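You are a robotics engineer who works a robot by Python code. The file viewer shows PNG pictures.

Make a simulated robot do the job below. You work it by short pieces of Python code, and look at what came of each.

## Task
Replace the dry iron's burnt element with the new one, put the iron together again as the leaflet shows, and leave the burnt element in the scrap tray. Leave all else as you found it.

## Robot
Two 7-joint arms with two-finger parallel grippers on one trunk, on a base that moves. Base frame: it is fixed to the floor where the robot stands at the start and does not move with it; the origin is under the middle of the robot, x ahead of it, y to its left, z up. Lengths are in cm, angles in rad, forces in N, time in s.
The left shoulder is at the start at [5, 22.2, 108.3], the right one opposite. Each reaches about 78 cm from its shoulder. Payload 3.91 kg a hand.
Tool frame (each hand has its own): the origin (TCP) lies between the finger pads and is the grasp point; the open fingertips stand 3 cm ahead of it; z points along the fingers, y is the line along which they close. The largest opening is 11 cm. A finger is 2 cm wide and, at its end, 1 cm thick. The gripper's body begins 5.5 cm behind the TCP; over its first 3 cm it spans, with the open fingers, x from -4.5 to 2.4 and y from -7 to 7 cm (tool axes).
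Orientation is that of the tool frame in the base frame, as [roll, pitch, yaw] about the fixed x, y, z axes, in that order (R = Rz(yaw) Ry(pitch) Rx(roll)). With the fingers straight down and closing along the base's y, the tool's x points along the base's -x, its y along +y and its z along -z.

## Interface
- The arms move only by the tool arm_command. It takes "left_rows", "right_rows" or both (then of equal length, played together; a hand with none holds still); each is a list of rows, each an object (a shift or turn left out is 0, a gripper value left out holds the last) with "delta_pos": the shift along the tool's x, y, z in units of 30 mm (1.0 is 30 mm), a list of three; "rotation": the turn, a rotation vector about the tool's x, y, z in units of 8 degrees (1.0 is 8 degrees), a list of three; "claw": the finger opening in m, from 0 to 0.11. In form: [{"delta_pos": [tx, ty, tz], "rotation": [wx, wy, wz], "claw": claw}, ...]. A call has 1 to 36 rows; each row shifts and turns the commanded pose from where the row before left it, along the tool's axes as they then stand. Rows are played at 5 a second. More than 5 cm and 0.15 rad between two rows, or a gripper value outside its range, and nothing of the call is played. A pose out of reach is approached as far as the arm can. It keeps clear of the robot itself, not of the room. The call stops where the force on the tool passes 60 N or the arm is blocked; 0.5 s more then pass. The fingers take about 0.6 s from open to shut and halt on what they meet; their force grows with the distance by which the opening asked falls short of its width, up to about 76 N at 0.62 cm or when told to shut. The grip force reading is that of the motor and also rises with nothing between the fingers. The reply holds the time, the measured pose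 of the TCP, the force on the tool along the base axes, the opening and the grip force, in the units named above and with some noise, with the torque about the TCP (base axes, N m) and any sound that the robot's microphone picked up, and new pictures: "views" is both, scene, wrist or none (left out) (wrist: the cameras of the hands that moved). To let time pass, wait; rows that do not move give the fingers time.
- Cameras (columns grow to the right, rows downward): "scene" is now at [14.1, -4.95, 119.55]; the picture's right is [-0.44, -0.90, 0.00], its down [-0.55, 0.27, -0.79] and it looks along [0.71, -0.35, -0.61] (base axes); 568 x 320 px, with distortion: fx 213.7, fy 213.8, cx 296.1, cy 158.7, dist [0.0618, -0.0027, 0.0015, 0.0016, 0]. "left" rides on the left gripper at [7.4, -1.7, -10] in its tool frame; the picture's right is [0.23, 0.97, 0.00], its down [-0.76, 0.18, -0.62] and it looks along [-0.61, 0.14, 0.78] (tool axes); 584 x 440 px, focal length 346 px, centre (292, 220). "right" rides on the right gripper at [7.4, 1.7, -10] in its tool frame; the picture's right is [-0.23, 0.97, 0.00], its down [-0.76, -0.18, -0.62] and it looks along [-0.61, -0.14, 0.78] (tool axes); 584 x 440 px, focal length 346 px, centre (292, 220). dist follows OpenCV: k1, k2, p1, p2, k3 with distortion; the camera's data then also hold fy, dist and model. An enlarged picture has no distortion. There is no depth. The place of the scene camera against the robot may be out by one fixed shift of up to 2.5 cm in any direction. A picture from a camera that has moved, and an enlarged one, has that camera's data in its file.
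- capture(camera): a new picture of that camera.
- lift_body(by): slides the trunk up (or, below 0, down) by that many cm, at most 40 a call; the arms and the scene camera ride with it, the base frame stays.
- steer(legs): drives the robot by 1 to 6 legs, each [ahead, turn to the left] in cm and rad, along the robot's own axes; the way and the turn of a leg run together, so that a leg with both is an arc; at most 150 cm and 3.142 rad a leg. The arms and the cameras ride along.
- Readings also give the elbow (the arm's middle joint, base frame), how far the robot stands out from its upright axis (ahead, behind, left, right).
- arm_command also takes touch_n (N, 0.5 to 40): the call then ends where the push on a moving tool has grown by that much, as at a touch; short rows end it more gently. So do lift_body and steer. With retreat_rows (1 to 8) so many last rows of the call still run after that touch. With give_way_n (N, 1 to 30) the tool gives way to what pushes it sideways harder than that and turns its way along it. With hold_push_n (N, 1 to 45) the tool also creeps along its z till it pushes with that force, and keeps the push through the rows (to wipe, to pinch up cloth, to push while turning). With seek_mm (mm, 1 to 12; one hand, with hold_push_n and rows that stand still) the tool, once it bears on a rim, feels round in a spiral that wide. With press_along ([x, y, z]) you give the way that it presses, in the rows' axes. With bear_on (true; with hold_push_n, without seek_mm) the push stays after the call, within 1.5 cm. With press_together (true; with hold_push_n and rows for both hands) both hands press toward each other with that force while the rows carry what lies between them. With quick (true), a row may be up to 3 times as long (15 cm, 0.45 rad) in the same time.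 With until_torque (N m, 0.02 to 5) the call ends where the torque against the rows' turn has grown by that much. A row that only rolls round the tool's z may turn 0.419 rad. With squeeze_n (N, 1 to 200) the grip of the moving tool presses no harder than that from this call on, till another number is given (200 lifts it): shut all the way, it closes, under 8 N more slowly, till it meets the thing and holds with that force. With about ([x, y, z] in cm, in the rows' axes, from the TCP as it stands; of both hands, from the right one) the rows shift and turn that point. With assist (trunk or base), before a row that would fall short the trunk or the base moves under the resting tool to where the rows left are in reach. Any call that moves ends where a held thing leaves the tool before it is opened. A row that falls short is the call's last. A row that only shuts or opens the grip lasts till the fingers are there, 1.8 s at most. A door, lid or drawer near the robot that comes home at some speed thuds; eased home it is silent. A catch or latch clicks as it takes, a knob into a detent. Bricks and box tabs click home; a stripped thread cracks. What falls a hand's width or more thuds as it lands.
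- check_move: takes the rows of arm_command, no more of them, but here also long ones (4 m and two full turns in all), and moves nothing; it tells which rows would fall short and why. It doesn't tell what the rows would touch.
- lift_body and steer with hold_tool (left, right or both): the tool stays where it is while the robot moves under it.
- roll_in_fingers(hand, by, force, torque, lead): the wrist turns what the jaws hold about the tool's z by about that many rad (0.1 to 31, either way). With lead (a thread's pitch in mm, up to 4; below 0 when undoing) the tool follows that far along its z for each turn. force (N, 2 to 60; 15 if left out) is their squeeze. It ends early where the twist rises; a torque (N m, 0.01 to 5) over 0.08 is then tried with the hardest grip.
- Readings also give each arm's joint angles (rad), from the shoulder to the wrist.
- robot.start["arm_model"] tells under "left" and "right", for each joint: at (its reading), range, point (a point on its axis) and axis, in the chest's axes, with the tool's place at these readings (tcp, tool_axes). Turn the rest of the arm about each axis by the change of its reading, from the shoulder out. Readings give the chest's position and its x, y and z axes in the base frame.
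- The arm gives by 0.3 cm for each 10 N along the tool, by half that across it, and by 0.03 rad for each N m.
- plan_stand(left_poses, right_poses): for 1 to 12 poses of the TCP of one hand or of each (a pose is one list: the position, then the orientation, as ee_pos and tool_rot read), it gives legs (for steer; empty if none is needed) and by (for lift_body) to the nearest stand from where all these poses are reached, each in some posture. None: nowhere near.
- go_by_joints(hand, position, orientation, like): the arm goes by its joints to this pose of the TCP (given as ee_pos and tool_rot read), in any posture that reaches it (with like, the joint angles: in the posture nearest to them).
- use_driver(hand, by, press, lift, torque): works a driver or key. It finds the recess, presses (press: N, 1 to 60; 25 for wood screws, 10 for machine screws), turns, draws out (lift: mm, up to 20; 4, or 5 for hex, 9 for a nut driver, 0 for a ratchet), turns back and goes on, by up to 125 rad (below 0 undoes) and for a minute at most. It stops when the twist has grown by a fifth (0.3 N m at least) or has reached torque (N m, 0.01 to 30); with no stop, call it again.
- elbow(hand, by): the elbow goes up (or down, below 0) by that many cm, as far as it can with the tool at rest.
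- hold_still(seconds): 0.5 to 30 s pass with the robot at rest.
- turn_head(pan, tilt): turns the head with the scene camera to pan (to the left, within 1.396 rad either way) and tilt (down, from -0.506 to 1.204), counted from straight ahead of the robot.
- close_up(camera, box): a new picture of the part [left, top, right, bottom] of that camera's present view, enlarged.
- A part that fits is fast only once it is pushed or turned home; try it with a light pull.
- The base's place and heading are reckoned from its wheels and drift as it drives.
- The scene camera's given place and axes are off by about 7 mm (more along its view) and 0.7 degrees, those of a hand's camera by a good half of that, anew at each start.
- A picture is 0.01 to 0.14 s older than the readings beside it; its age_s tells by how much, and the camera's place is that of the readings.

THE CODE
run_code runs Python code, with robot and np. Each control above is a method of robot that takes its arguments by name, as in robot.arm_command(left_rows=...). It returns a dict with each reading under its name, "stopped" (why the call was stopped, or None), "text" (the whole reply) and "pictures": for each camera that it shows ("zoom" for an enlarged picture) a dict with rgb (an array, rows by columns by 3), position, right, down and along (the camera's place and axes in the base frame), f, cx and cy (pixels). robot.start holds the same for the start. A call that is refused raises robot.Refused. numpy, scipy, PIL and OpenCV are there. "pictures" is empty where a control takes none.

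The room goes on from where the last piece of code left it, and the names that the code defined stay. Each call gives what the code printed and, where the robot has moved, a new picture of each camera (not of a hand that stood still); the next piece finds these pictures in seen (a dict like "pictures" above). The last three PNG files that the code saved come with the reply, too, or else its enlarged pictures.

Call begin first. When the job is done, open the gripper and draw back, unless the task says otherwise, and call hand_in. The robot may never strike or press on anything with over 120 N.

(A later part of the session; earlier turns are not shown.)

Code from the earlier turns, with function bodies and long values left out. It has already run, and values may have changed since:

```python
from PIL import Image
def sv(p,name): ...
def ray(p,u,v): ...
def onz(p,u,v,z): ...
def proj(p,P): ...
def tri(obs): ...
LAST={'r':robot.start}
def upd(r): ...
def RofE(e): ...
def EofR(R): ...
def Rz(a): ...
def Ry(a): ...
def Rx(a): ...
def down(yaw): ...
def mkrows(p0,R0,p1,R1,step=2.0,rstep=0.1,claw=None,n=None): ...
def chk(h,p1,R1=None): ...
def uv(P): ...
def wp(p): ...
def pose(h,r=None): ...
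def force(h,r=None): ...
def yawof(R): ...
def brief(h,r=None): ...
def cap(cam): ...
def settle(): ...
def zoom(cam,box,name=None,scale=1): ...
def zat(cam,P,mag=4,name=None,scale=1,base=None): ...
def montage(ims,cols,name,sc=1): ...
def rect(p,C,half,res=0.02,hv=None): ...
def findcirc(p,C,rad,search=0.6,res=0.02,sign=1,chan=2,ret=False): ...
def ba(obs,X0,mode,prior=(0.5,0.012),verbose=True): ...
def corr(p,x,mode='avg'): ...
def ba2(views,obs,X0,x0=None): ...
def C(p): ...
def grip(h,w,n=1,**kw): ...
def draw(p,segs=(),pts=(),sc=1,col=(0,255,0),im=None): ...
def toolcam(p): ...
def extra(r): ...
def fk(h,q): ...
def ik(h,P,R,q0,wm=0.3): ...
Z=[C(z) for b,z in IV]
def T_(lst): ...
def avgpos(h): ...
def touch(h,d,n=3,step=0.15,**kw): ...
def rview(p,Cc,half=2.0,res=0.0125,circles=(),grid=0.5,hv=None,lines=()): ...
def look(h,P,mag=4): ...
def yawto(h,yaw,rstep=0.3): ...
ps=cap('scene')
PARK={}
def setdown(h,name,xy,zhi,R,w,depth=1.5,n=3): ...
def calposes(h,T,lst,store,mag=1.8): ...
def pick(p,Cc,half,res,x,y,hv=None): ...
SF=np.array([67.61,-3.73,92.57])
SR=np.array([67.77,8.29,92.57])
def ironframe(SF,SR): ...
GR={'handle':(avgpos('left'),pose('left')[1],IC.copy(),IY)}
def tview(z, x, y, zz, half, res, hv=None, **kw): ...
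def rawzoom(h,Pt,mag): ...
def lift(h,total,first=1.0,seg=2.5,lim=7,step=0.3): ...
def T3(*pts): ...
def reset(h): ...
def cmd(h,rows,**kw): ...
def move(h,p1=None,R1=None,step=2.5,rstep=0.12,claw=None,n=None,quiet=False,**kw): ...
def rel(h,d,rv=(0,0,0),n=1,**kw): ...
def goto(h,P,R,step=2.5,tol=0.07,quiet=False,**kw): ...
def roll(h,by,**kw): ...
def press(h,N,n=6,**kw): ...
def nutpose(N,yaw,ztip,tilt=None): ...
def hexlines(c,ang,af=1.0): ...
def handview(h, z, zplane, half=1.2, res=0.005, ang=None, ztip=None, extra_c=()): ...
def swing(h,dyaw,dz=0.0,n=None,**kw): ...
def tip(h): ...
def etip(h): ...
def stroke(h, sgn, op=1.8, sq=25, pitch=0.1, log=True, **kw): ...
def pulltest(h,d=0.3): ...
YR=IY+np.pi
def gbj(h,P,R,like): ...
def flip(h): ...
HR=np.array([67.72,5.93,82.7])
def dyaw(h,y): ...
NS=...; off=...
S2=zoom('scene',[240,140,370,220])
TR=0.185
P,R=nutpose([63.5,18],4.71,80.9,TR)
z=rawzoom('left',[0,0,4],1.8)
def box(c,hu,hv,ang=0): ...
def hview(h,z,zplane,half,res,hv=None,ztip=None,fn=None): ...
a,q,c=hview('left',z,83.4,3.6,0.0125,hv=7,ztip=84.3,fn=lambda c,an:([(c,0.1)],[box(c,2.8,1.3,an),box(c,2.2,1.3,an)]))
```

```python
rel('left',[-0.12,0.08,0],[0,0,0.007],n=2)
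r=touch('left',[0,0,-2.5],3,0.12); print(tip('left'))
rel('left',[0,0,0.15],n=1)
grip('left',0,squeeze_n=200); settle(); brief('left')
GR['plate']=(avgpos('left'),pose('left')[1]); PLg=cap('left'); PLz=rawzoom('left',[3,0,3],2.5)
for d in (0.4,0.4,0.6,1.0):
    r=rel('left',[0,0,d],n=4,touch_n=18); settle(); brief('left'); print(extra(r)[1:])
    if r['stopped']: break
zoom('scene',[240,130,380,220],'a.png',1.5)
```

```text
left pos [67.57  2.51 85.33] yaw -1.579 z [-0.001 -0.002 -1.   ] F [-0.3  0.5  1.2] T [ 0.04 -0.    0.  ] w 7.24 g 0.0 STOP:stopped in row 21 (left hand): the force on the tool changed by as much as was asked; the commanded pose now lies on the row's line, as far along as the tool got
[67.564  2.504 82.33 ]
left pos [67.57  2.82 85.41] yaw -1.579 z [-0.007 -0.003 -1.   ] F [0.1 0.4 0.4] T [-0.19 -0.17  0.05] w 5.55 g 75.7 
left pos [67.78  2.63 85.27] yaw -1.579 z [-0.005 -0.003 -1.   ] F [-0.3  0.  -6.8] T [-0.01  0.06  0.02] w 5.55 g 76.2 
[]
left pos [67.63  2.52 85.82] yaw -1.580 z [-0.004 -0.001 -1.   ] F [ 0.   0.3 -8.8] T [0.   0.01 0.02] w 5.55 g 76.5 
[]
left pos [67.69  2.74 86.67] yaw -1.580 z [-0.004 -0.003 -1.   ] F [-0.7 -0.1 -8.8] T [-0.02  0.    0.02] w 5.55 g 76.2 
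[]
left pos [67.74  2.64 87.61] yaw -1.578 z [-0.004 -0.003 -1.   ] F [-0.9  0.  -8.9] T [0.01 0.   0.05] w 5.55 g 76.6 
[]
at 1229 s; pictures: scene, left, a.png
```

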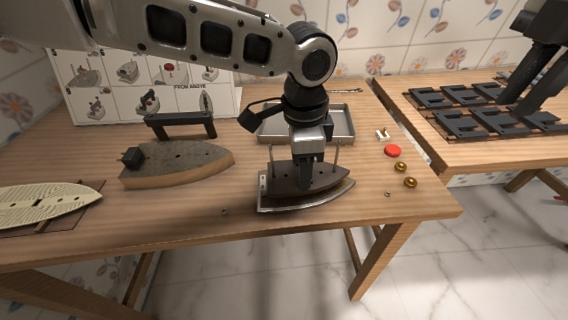

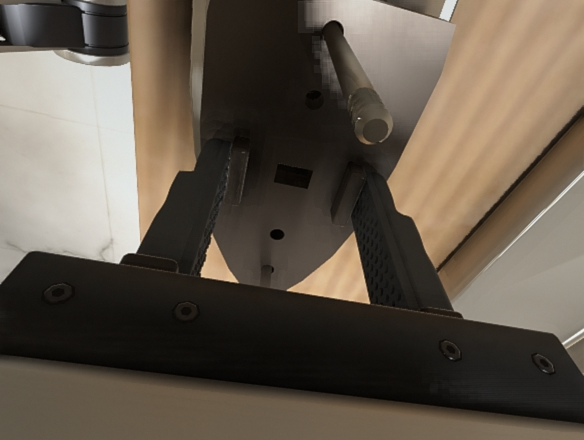

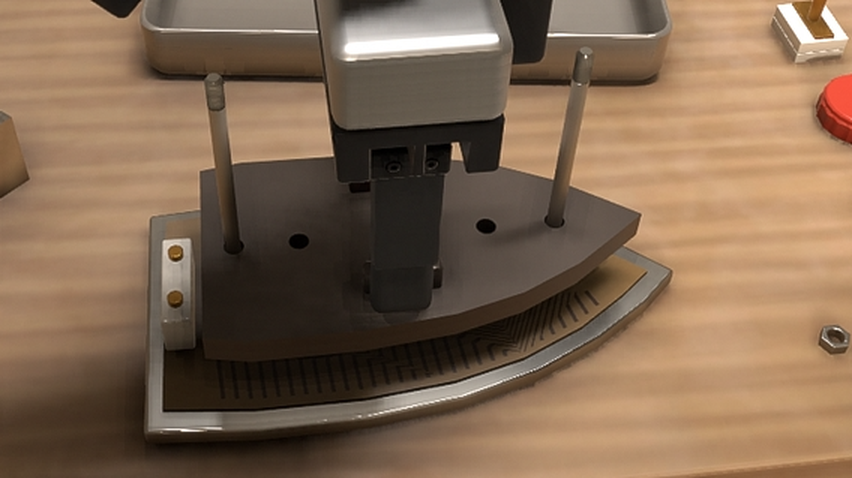

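```python
ok=lift('left',8.5,first=2.5,lim=8); PL2=rawzoom('left',[3,0,3],2.5)
if ok: ok=lift('left',3.5,first=3.5,lim=8)
s=zoom('scene',[220,90,400,220])
montage([PLz['rgb'],PL2['rgb'],s['rgb']],3,'a.png')
```

```text
left pos [67.61  2.52 90.37] yaw -1.580 z [-0.002 -0.003 -1.   ] F [ 0.8 -0.2 -9.6] T [-0.03  0.01  0.02] w 5.55 g 76.0 
left pos [67.66  2.51 92.65] yaw -1.581 z [-0.003 -0.001 -1.   ] F [-0.2  0.4 -8.6] T [ 0.    0.04 -0.01] w 5.55 g 75.9 
left pos [67.77  2.51 95.23] yaw -1.579 z [-0.004 -0.002 -1.   ] F [ 0.4  0.6 -9.4] T [-0.   -0.01  0.02] w 5.55 g 75.8 
left pos [67.62  2.53 96.27] yaw -1.581 z [-0.003 -0.001 -1.   ] F [-0.  -0.1 -8.5] T [-0.02  0.05  0.03] w 5.55 g 76.1 
left pos [67.7   2.46 99.77] yaw -1.581 z [-0.003 -0.001 -1.   ] F [-0.9  0.5 -8.5] T [-0.02  0.02  0.01] w 5.55 g 76.0
at 1240 s; pictures: scene, left, a.png
```

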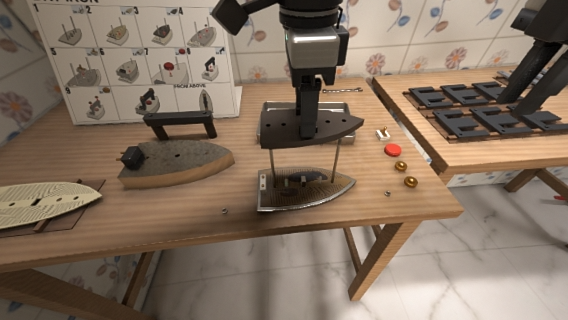

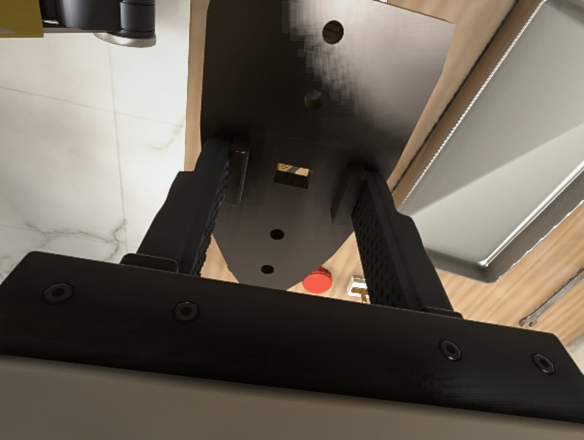

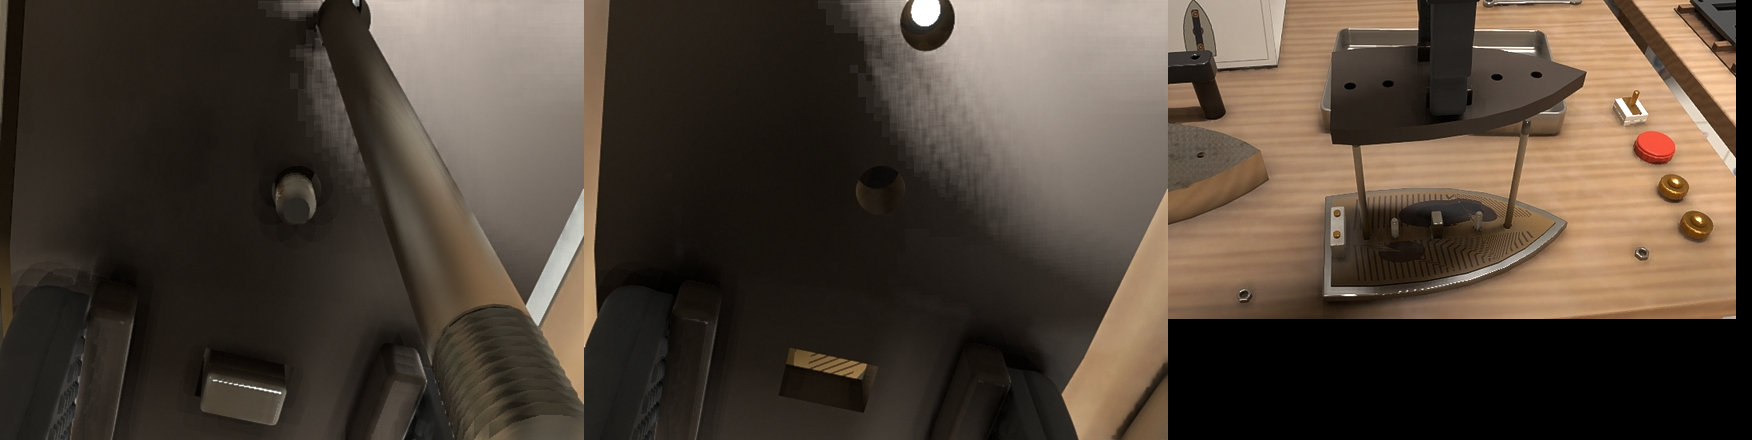

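```python
goto('left',[65.3,31,100],down(4.71),step=1.5); goto('left',[65.3,31,87],down(4.71),step=1.5)
goto('left',[65.3,31,85.0],down(4.71),step=0.7)
r=touch('left',[0,0,-1.5],10,0.08); settle(); brief('left')
PARK['plate']=(avgpos('left'),pose('left')[1],'left',5.55); print(PARK['plate'][0])
```

```text
left pos [65.41 31.04 99.98] yaw -1.571 z [-0.001  0.001 -1.   ] F [-0.2 -0.7 -8.7] T [0.03 0.   0.01] w 5.55 g 75.9 
left pos [65.28 31.07 86.96] yaw -1.571 z [-0.001  0.001 -1.   ] F [-0.4 -0.1 -8.7] T [-0.01  0.    0.01] w 5.55 g 75.6 
left pos [65.29 30.92 84.91] yaw -1.571 z [-0.001  0.003 -1.   ] F [ 0.3  0.9 -9.1] T [-0.03  0.01 -0.04] w 5.55 g 75.8 
left pos [65.33 31.04 84.61] yaw -1.573 z [-0.005 -0.001 -1.   ] F [-0.2 -0.1 -8. ] T [-0.04 -0.05 -0.01] w 5.55 g 75.8 STOP:stopped in row 13 (left hand): the force on the tool changed by as much as was asked; the commanded pose now lies on the row's line, as far along as the tool got
left pos [65.37 31.04 84.62] yaw -1.573 z [-0.006 -0.001 -1.   ] F [ 0.  -0.2 -8.5] T [0.   0.01 0.02] w 5.55 g 75.6 
[65.368 30.974 84.394]
at 1251 s; pictures: scene, left
```

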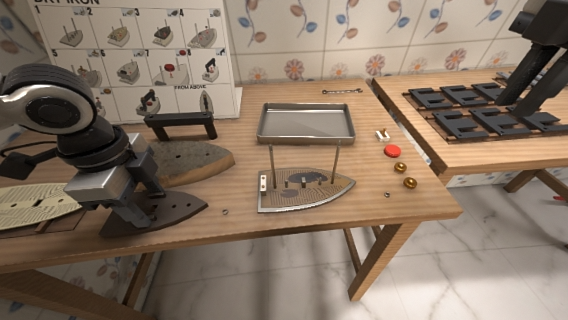

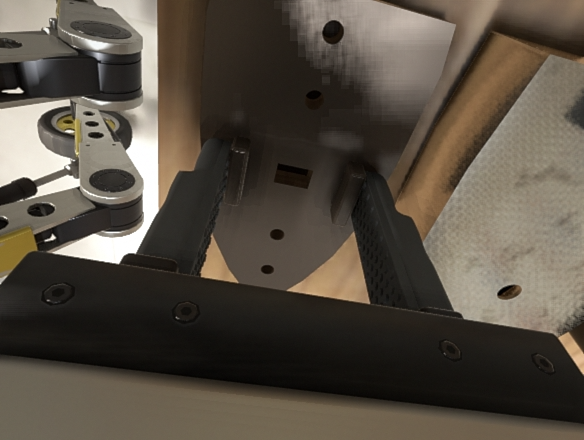

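```python
for i in range(5):
    rel('left',[0,0,-0.1]); settle(); print(force('left').round(1),end=' ')
    if force('left')[2]>-1.5: break
PARK['plate']=(avgpos('left'),pose('left')[1],'left',5.55); print(PARK['plate'][0])
grip('left',7.2); rel('left',[0,0,2.5],n=5,touch_n=5); rel('left',[0,0,14],n=6)
goto('left',[67.7,7,101],down(YR),claw=6); settle()
EV=[look('left',[67.7,5,81],1.6)]
zoom('scene',[250,135,365,220],'a.png',2)
Image.fromarray(rview(EV[0],[67.7,3,81.1],6,0.02,hv=11,grid=1)).save('b.png')
```

```text
[ 0.2  0.4 -5.2] [ 0.6  2.1 -2.6] [ 1.5  1.1 -0.1] [65.402 30.836 84.369]
left pos [ 67.58   7.04 100.81] yaw -1.581 z [ 0.004  0.004 -1.   ] F [ 0.7  0.4 -0.8] T [ 0.01  0.   -0.03] w 5.97 g 0.1
at 1261 s; pictures: scene, left, a.png, b.png
```

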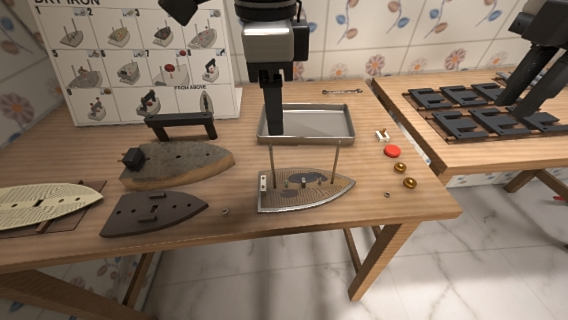

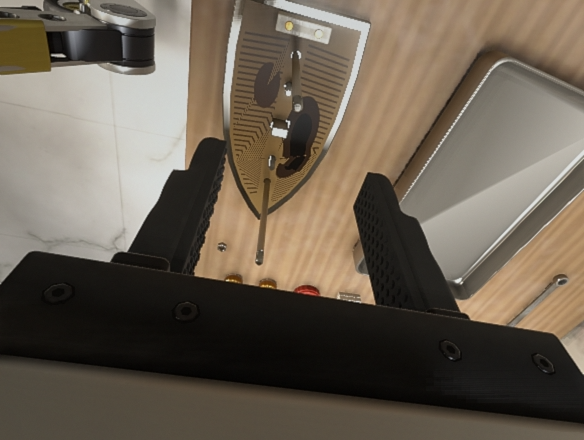

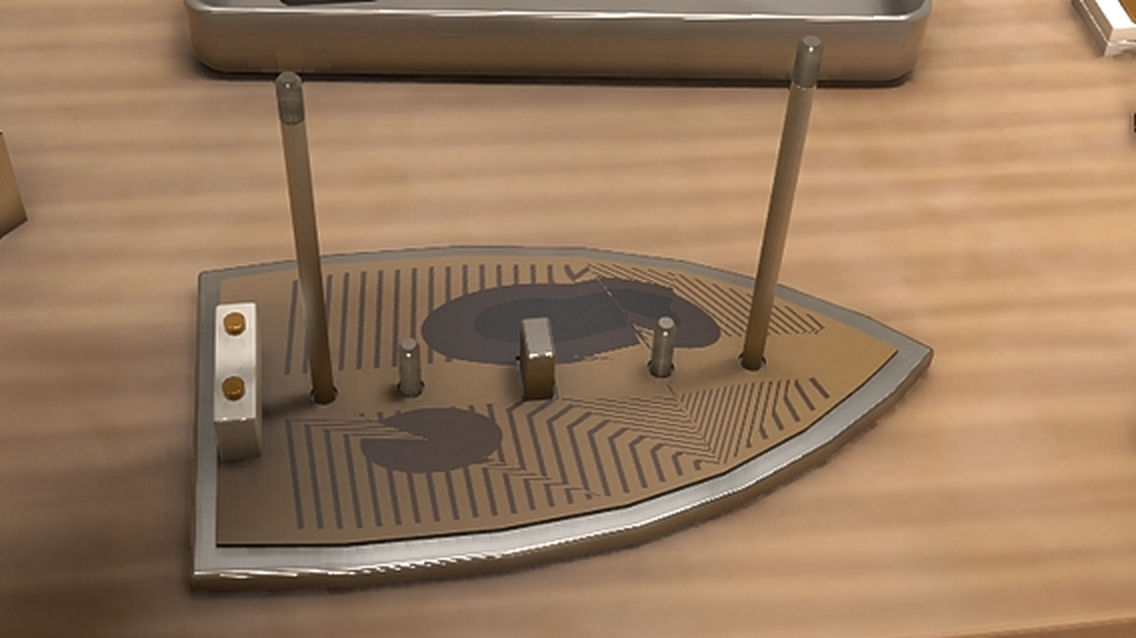

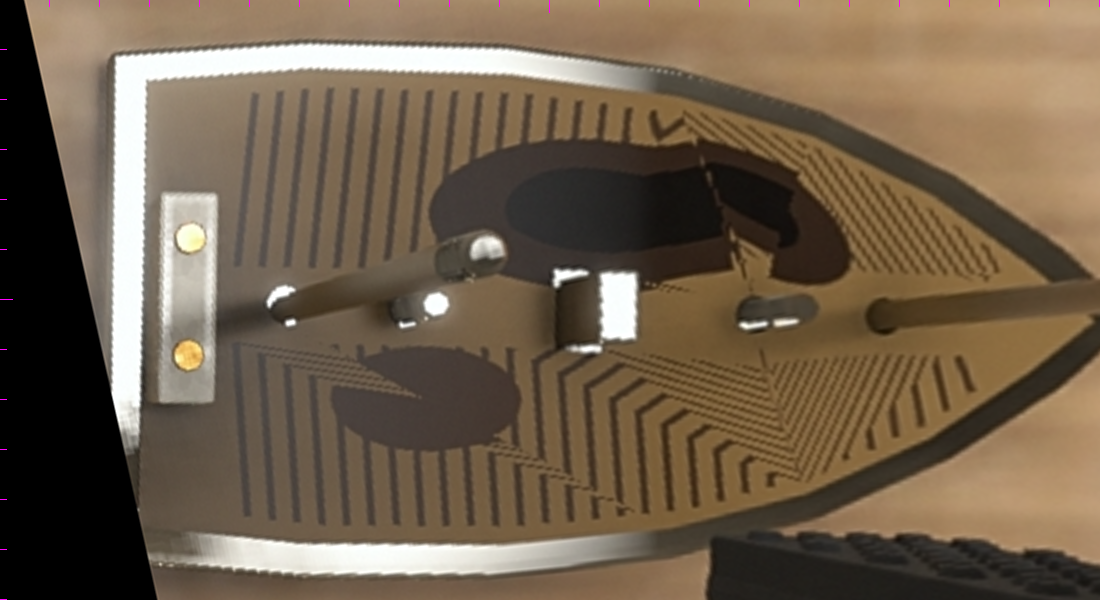

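```python
move('left',[66,42,104],down(YR),quiet=True)
BL=np.array([67.73,10.55,82.9]); TB=0.26
P,R=nutpose(BL,1.562,98,TB); print(chk('right',P,R))
goto('right',P+[0,1,0],R,claw=5.6)
P,R=nutpose(BL,1.562,87,TB); goto('right',P,R,step=1.2,touch_n=5,quiet=True)
P,R=nutpose(BL,1.562,83.8,TB); goto('right',P,R,step=0.6,touch_n=5); settle(); print(LAST['r']['right_joint angles'])
z=rawzoom('right',[0,0,4],2.5)
a,q,c=hview('right',z,82.9,3,0.0125,hv=3,ztip=83.8,fn=lambda c,an:([(c,0.1)],[box(c,1.9,0.5,an)]))
Image.fromarray(a).save('a.png')
```

```text
every row is in reach
right pos [ 67.7   12.31 100.94] yaw 1.565 z [ 0.003 -0.26  -0.966] F [0.9 0.3 0. ] T [-0.03 -0.03 -0.04] w 5.59 g 0.0 
right pos [67.73 11.52 86.67] yaw 1.567 z [-0.009 -0.261 -0.965] F [ 0.4 -0.1  0.5] T [0.02 0.01 0.01] w 5.59 g 0.1 
[1.698, -0.068, -1.861, 1.33, 1.717, -1.573, -0.227]
at 1276 s; pictures: scene, right, left, a.png
```

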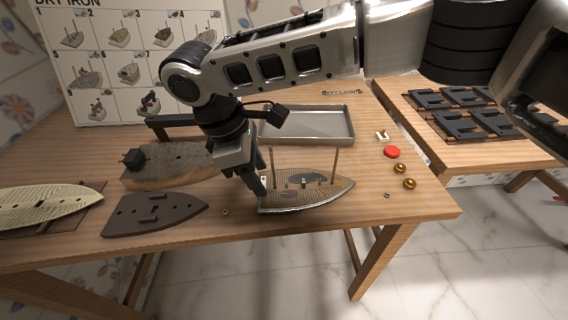

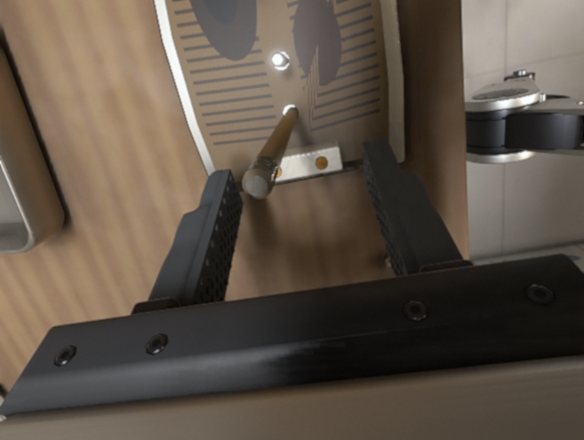

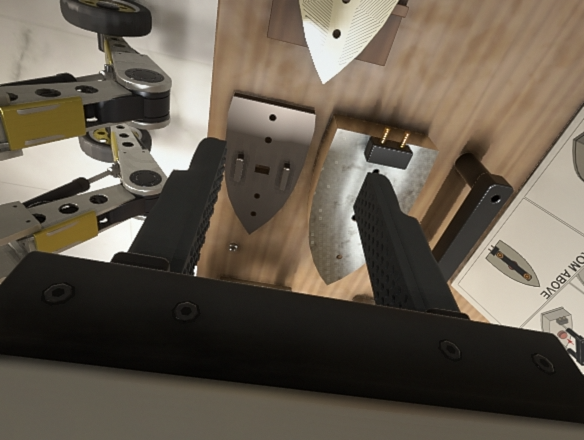

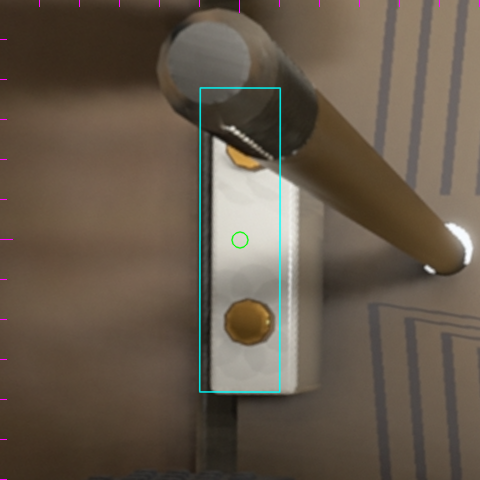

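```python
rel('right',[0.03,-0.15,0],[0,-0.005,-0.003],n=2)
r=touch('right',[0,0,-2.2],4,0.15); print(tip('right'))
grip('right',0,squeeze_n=45); settle(); brief('right'); GR['oldel']=(avgpos('right'),pose('right')[1])
ELg=cap('right')
ok=lift('right',3,first=1,seg=1,lim=7,step=0.2)
zoom('scene',[230,130,380,220],'a.png',1.5)
```

```text
right pos [68.11 11.34 84.57] yaw 1.567 z [ 0.003 -0.262 -0.965] F [-0.1 -0.   0.2] T [-0.02 -0.02  0.01] w 5.59 g 0.1 
[68.123 10.555 81.675]
right pos [68.09 11.28 84.56] yaw 1.559 z [-0.    -0.263 -0.965] F [0. 0. 0.] T [-0.    0.03  0.  ] w 3.9 g 39.8 
right pos [67.89 11.29 85.46] yaw 1.562 z [ 0.003 -0.255 -0.967] F [ 0.7  0.9 -1.2] T [ 0.1  -0.05  0.09] w 3.9 g 39.3 
right pos [67.96 11.32 86.33] yaw 1.559 z [ 0.001 -0.259 -0.966] F [-0.5 -0.3 -1.4] T [ 0.05 -0.05  0.03] w 3.9 g 40.3 
right pos [67.83 11.45 87.32] yaw 1.562 z [ 0.003 -0.26  -0.966] F [ 0.   0.  -1.5] T [ 0.07 -0.06  0.07] w 3.9 g 40.1
at 1286 s; pictures: scene, right, a.png
```

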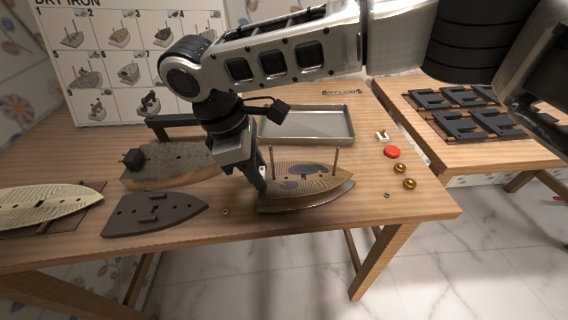

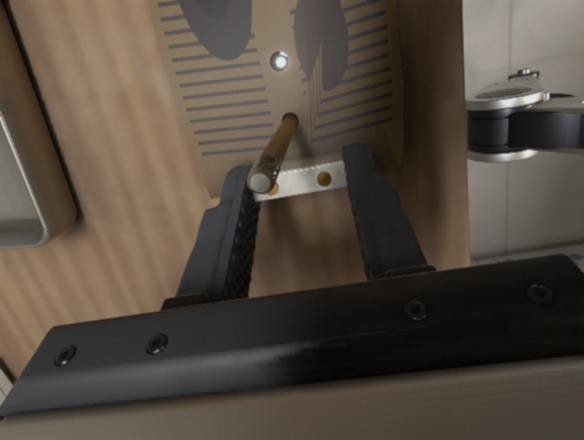

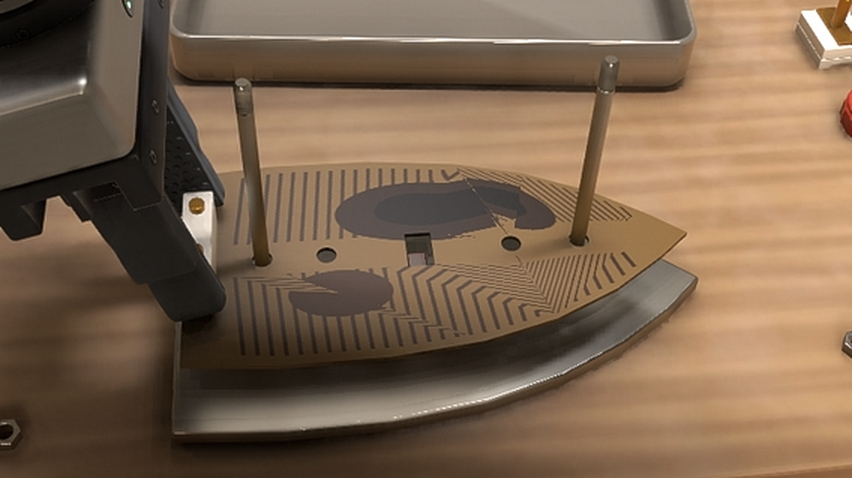

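```python
ok=lift('right',11.5,first=2.5,seg=3,lim=6,step=0.3)
s=zoom('scene',[200,70,400,200],'a.png',1.5)
```

```text
right pos [67.94 11.35 89.96] yaw 1.559 z [-0.001 -0.261 -0.965] F [-0.9 -1.2 -0.1] T [ 0.06 -0.03  0.01] w 3.9 g 39.7 
right pos [67.92 11.22 92.96] yaw 1.564 z [ 0.003 -0.259 -0.966] F [ 0.6  0.7 -1.7] T [ 0.08 -0.04  0.14] w 3.9 g 39.4 
right pos [67.79 11.35 95.95] yaw 1.564 z [ 0.003 -0.259 -0.966] F [ 1.7  0.7 -1.2] T [ 0.08 -0.04  0.24] w 3.9 g 40.1 
right pos [67.9  11.32 98.86] yaw 1.559 z [-0.    -0.261 -0.965] F [ 0.5  0.2 -0.7] T [ 0.04 -0.05 -0.01] w 3.9 g 39.6
at 1296 s; pictures: scene, right, a.png
```

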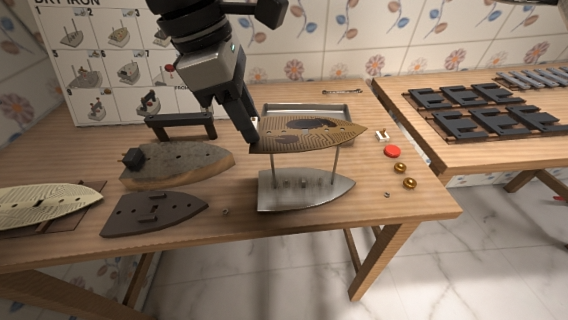

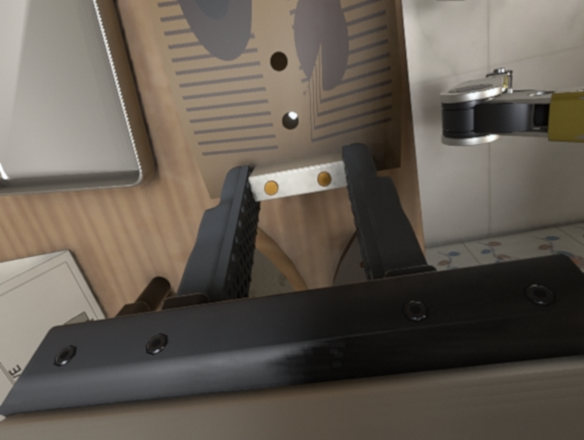

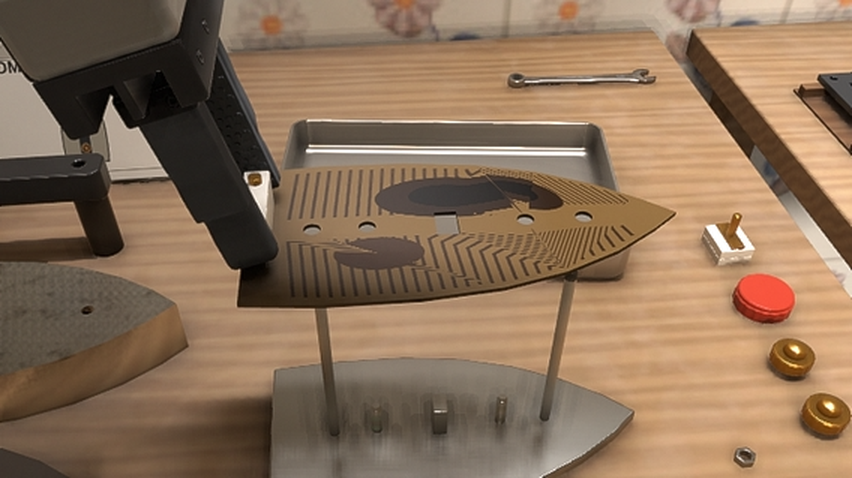

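```python
for u,v in [(263,102),(347,102),(356,137),(257,136)]: print(onz(ps,u,v,82.8))
print(tri([(Z[0],246/2,752/2),(ps,356,137)]),tri([(Z[0],958/2,705/2),(ps,257,136)]))
for P0,y in [((86.8,-9.3),-1.69),((87.5,-9.3),-1.69)]:
    P,R=nutpose(P0,y,81.0,TB); q,e=ik('right',P,R,[1.5,0.3,-1.5,1.0,1.5,-1.5,2.2]); print(q,e)
    P,R=nutpose(P0,y,97,TB); q,e=ik('right',P,R,[1.5,0.3,-1.5,1.0,1.5,-1.5,2.2]); print(q,e)
```

```text
[99.048 10.535 82.8  ]
[ 95.901 -15.066  82.8  ]
[ 79.481 -12.679  82.8  ]
[82.879 12.26  82.8  ]
(array([ 81.832, -13.62 ,  80.629]), [0.257, 0.257]) (array([83.68 , 12.367, 82.171]), [0.025, 0.025])
[ 1.383  0.324 -1.34   0.669  1.566 -1.43   1.979] 0.0020265227974572654
[ 1.714  0.301 -1.485  0.608  1.783 -1.648  2.013] 0.004696777110542663
[ 1.387  0.274 -1.308  0.571  1.541 -1.44   1.929] 0.003740716003237574
[ 1.707  0.244 -1.443  0.495  1.737 -1.668  1.958] 0.008733433170827405
at 1296 s; pictures: none, as the robot has not moved
```

```python
P,R=nutpose([77,-6],1.56,98.5,TB); goto('right',P,R,step=1.5,quiet=True)
r=swing('right',-1.707-1.56); brief('right'); print(extra(r))
P,R=nutpose([86.9,-10],-1.707,98,TB); goto('right',P,R,step=1.5,quiet=True)
P,R=nutpose([86.9,-10],-1.707,85.5,TB); goto('right',P,R,step=1.2,touch_n=4)
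s=zoom('scene',[240,70,400,170],'a.png',1.5)
```

```text
right pos [ 76.86  -6.9  101.35] yaw -1.702 z [ 0.033  0.257 -0.966] F [-1.1 -0.7 -1.6] T [-0.02  0.01  0.04] w 3.9 g 39.5 
["right joints allow a turn about the tool's z of: [0.873, -5.411]"]
right pos [ 86.51 -10.71  88.16] yaw -1.709 z [ 0.033  0.256 -0.966] F [ 0.2 -0.7 -0.2] T [-0.08  0.02 -0.01] w 3.9 g 39.4
at 1311 s; pictures: scene, right, a.png
```

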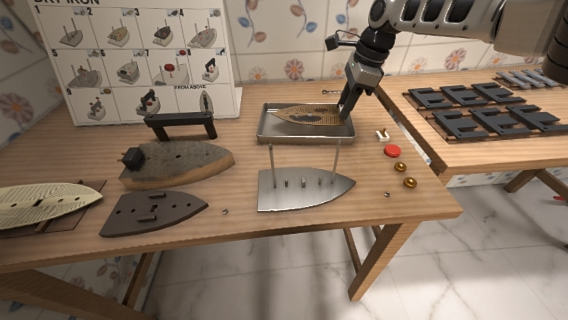

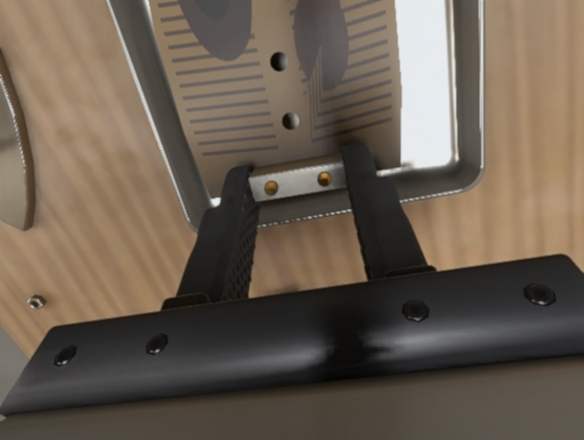

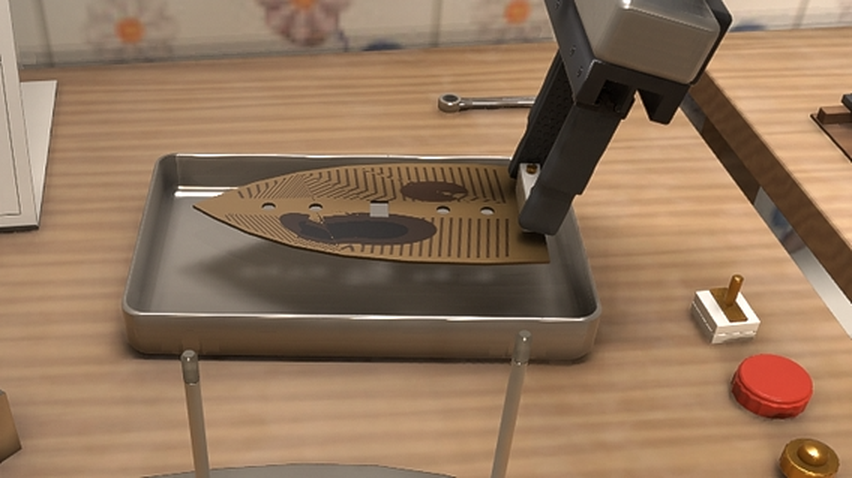

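```python
b=C(cap('right')); t=tip('right')
for u,v in [(112,0),(190,226),(483,0),(483,185)]:
    P=onz(b,u,v,82.6)-t; print((Rz(1.707)@P).round(1))
rel('right',[0.9,0.2,0],n=2)
r=rel('right',[0,0,-3.2],n=10,touch_n=3); brief('right')
if not r['stopped']:
    r=touch('right',[0,0,-1.8],3,0.08)
print(tip('right'))
s=zoom('scene',[240,70,400,170],'a.png',1.5)
```

```text
[-8.8 -6.8 -2.7]
[ 2.5 -7.  -2.7]
[-5.2  8.9 -2.7]
[ 3.1  8.9 -2.7]
right pos [ 87.88 -10.56  85.1 ] yaw -1.709 z [ 0.033  0.256 -0.966] F [-0.4  0.5 -0.7] T [-0.04  0.01  0.02] w 3.9 g 40.0 
right pos [ 87.7  -10.61  84.19] yaw -1.708 z [ 0.035  0.262 -0.965] F [-0.2 -0.4  0.1] T [ 0.15  0.01 -0.02] w 3.9 g 39.3 STOP:stopped in row 17 (right hand): the force on the tool changed by as much as was asked; the commanded pose now lies on the row's line, as far along as the tool got
[87.803 -9.82  81.296]
at 1318 s; pictures: scene, right, a.png
```

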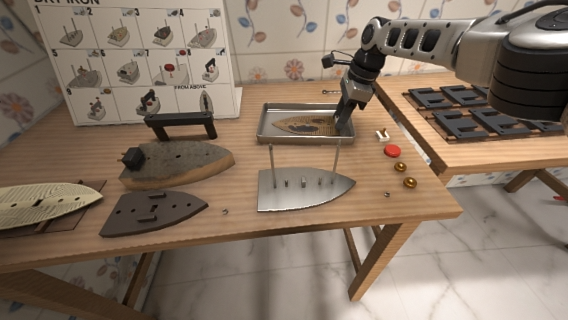

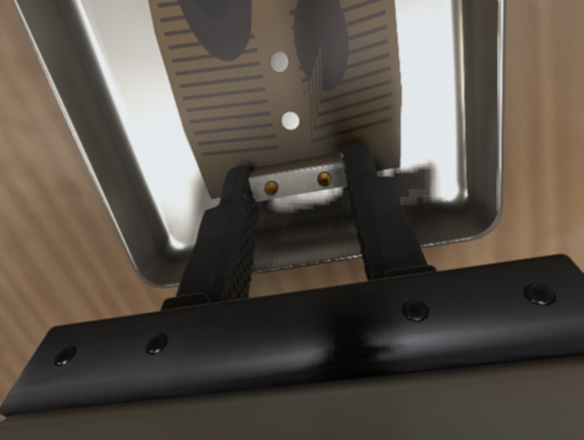

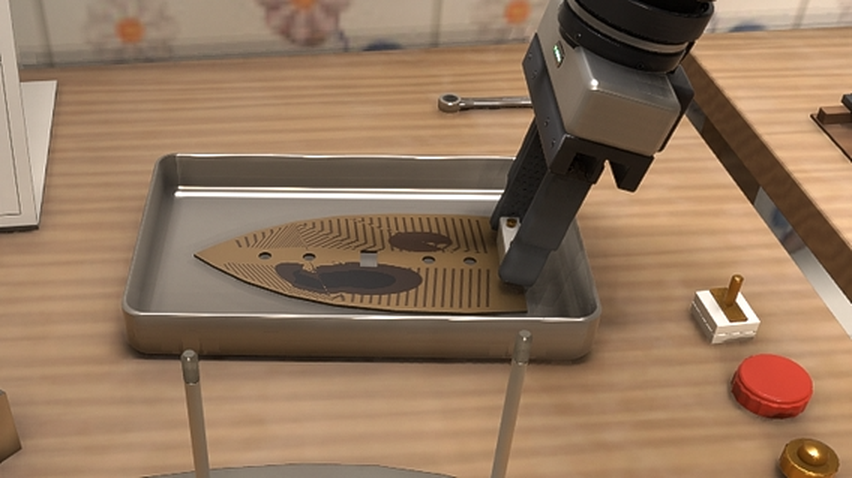

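```python
rel('right',[0,0,-0.15]); grip('right',5.4); settle(); brief('right'); print(extra(LAST['r']))
rel('right',[0,0,3],n=6); rel('right',[-8,0,12],n=6)
s=zoom('scene',[240,70,400,170],'b.png')
goto('right',[70,-8,103],down(-1.0),claw=11,quiet=True); yawto('right',0)
SV=[]
def studviews(h,lst,store):
    for P,y in lst:
        goto(h,P,down(y),quiet=True); settle(); store.append((look(h,SF,5),look(h,SR,5)))
studviews('right',[([64,1.8,101],0),([68,-2.5,100],1.57),([67,3,100],-1.3)],SV)
ims=[rview(z[k],S,1.2,0.01,circles=[(S,0.19)]) for k,S in enumerate((SF,SR)) for z in SV]
montage(ims,3,'a.png')
```

```text
right pos [ 87.72 -10.66  83.87] yaw -1.708 z [ 0.033  0.254 -0.967] F [ 0.1 -0.1 -0.1] T [0. 0. 0.] w 5.36 g 0.0 
[]
at 1338 s; pictures: scene, right, b.png, a.png
```

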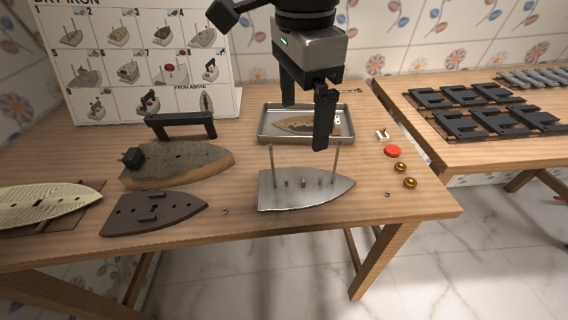

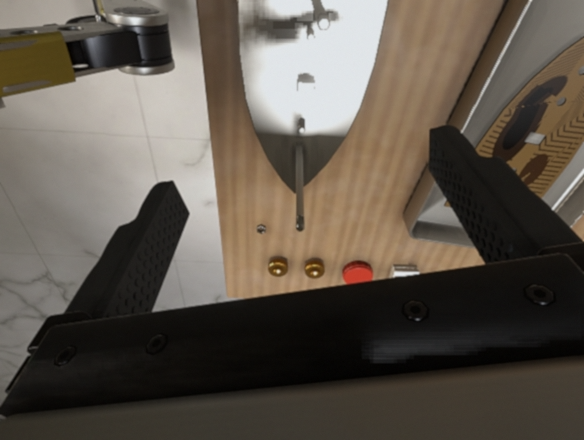

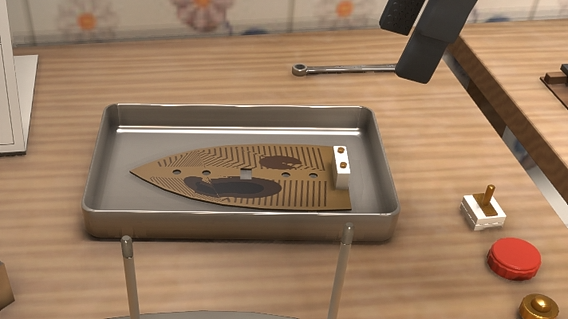

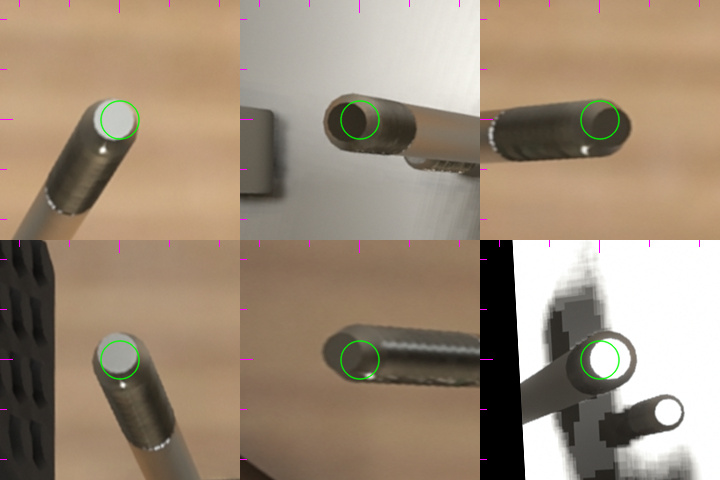

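```python
SF=np.array([67.60,-3.70,92.6]); SR=np.array([67.80,8.29,92.6]); IC,IY=ironframe(SF,SR); print(IY)
yawto('right',0.3); goto('right',[64,-26,102],down(0.3),quiet=True)
yawto('left',6.2); yawto('left',1.57); print(LAST['r']['left_joint angles'])
NB=np.array([69.135,59.36,83.2]); NY=1.5696
P,R=nutpose(NB,NY,92,TB); print(chk('left',P,R)); q,e=ik('left',P,R,LAST['r']['left_joint angles']); print(q,[p.round(0) for p in fk('left',q)[2][3:]])
goto('left',P,R,claw=5.6,step=2)
P,R=nutpose(NB,NY,84.1,TB); goto('left',P,R,step=1,touch_n=5); settle(); print(LAST['r']['left_joint angles'])
z=rawzoom('left',[2,0,4],2)
a,q,c=hview('left',z,83.2,3,0.0125,hv=3,ztip=84.1,fn=lambda c,an:([(c,0.1)],[box(c,1.95,0.5,an)]))
b,q,c=hview('left',z,81.4,3,0.0125,hv=6,ztip=84.1,fn=lambda c,an:([(c+Rz(an)@np.array([0,-d,0]),0.38) for d in (2.26,4.66)],[]))
Image.fromarray(np.hstack([a,b])).save('a.png')
```

```text
1.554117306471729
[2.356, 1.14, -2.07, 1.794, 1.918, -1.726, 2.19]
every row is in reach
[ 1.69   1.295 -1.565  1.124  1.808 -1.729  1.453] [array([ 41.,  59., 110.]), array([ 50.,  62., 111.]), array([ 69.,  65., 113.]), array([ 69.,  64., 108.])]
left pos [69.21 60.19 94.9 ] yaw 1.567 z [ 0.001 -0.25  -0.968] F [-0.3 -0.6 -0.4] T [ 0.    0.04 -0.02] w 5.55 g 0.0 
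left pos [69.17 60.33 87.17] yaw 1.574 z [ 0.002 -0.258 -0.966] F [ 0.8 -0.2  0.6] T [ 0.    0.   -0.01] w 5.55 g 0.1 
[1.862, 1.274, -2.105, 1.129, 2.018, -1.424, 1.363]
at 1353 s; pictures: scene, right, left, a.png
```

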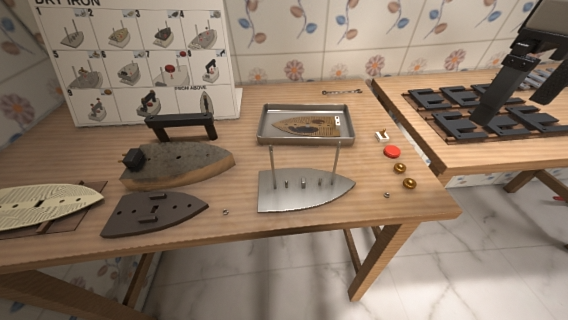

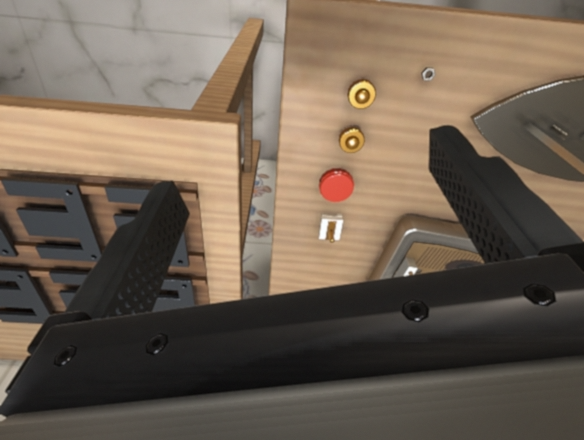

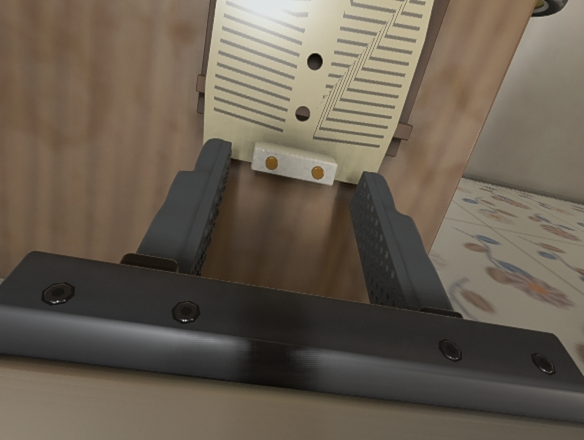

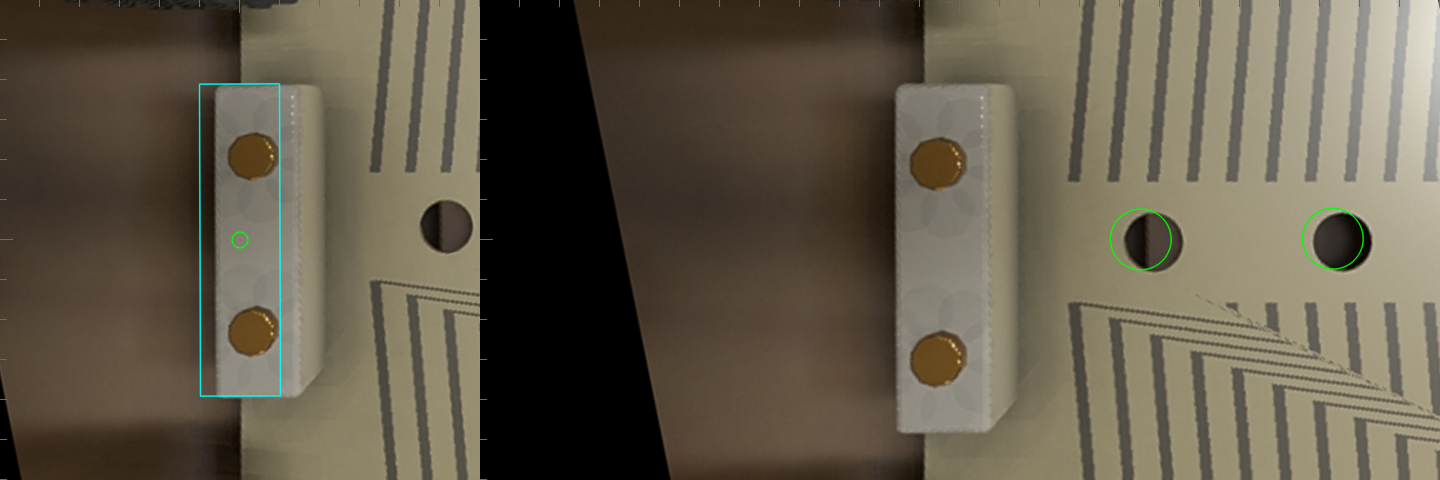

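```python
rel('left',[-0.03,-0.16,0],[0,0,-0.003],n=2)
r=touch('left',[0,0,-2.2],4,0.15); print(tip('left'))
grip('left',0,squeeze_n=55); settle(); brief('left'); NEg=rawzoom('left',[3.5,0,3],2.5); GR['newel']=(avgpos('left'),pose('left')[1])
ok=lift('left',3,first=1,seg=2,lim=7,step=0.25); settle(); NE2=rawzoom('left',[3.5,0,3],2.5)
montage([NEg['rgb'],NE2['rgb']],2,'a.png')
```

```text
left pos [69.01 60.15 84.79] yaw 1.574 z [ 0.002 -0.258 -0.966] F [-0.4  0.8  0.3] T [-0.04  0.01  0.  ] w 5.55 g 0.1 
[69.012 59.377 81.892]
left pos [69.02 60.16 84.78] yaw 1.574 z [ 0.004 -0.258 -0.966] F [-0.2  0.   0. ] T [-0.04 -0.03 -0.02] w 3.88 g 44.9 
left pos [69.09 59.96 85.75] yaw 1.574 z [ 0.002 -0.256 -0.967] F [-1.2 -0.  -0.9] T [ 0.02 -0.04  0.02] w 3.88 g 44.2 
left pos [68.95 60.04 87.74] yaw 1.574 z [ 0.004 -0.256 -0.967] F [ 0.1  0.8 -1.2] T [ 0.04 -0.01  0.02] w 3.88 g 45.0
at 1362 s; pictures: scene, left, a.png
```

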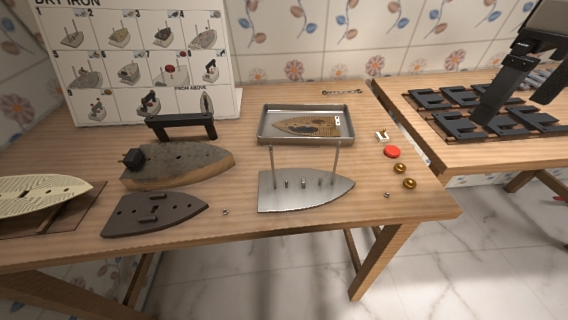

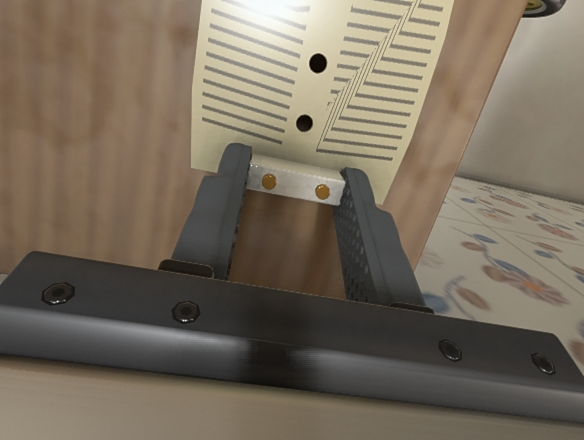

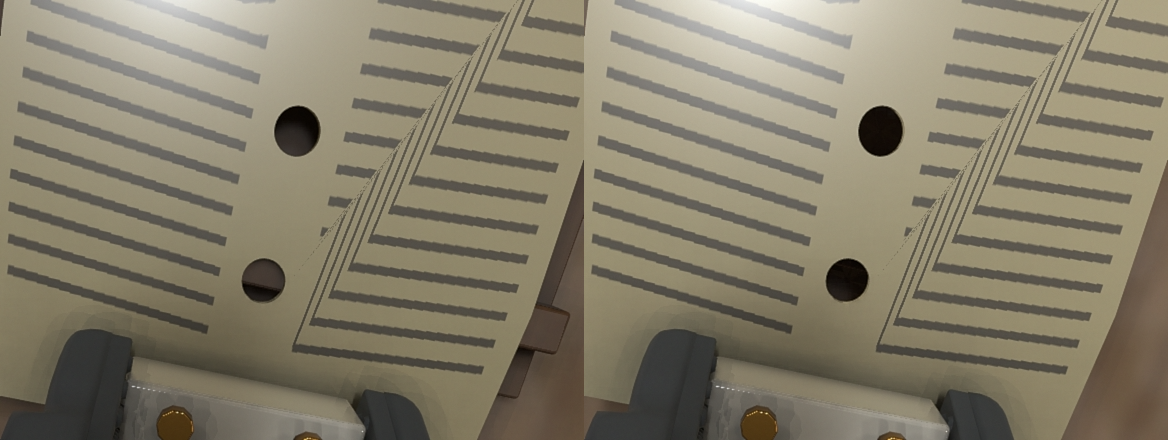

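```python
goto('right',[70.5,-8.5,103],down(0),claw=11); settle()
bR=C(cap('right')); uF=proj(bR,SF); print(uF,proj(bR,SR))
def boxat(uv_,mag): 
    w=584/mag/2;h=440/mag/2; u=min(max(uv_[0],w),584-w); v=min(max(uv_[1],h),440-h); return [u-w,v-h,u+w,v+h]
BXF=boxat(uF,6); RF0=C(zoom('right',BXF))
P,R=nutpose([69,59],1.574,97,TB); goto('left',P,R,step=1.5,quiet=True)
ax=np.array([np.cos(IY),np.sin(IY),0]); TP=SR+2.26*ax
P,R=nutpose(TP,IY+0.004,97,TB); print(chk('left',P,R)); goto('left',P,R,step=2)
P,R=nutpose(TP,IY+0.004,94.2,TB); goto('left',P,R,step=0.5,touch_n=3); settle(); print(LAST['r']['left_joint angles'])
def samecam(z,ref):
    q=dict(ref); q['rgb']=z['rgb']; return q
RF1=samecam(zoom('right',BXF),RF0)
zl=rawzoom('left',[2.2,0,4],5)
zs=etip('left')[2]-0.5
a=rview(RF0,SF,1.2,0.008,circles=[(SF,0.19)]); b=rview(RF1,[SF[0],SF[1],zs],1.2,0.008,circles=[(SF,0.38)])
montage([np.hstack([a,b])],1,'a.png'); sv(zl,'b.png')
```

```text
right pos [ 70.61  -8.47 103.08] yaw 0.003 z [ 0.    -0.004 -1.   ] F [-0.9  0.8  0.9] T [-0.02  0.01  0.  ] w 10.98 g 0.0 
[374.048  36.716] [619.904 -16.804]
every row is in reach
left pos [67.8  11.31 99.93] yaw 1.557 z [-0.002 -0.256 -0.967] F [-0.6 -0.2 -0.1] T [ 0.05 -0.01  0.  ] w 3.89 g 44.6 
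left pos [67.94 11.4  97.21] yaw 1.558 z [-0.003 -0.254 -0.967] F [ 0.1 -0.  -0.7] T [ 0.04 -0.05  0.04] w 3.89 g 44.4 
[2.049, 0.464, -1.939, 1.756, 2.077, -1.133, 2.712]
at 1377 s; pictures: scene, right, left, a.png, b.png
```

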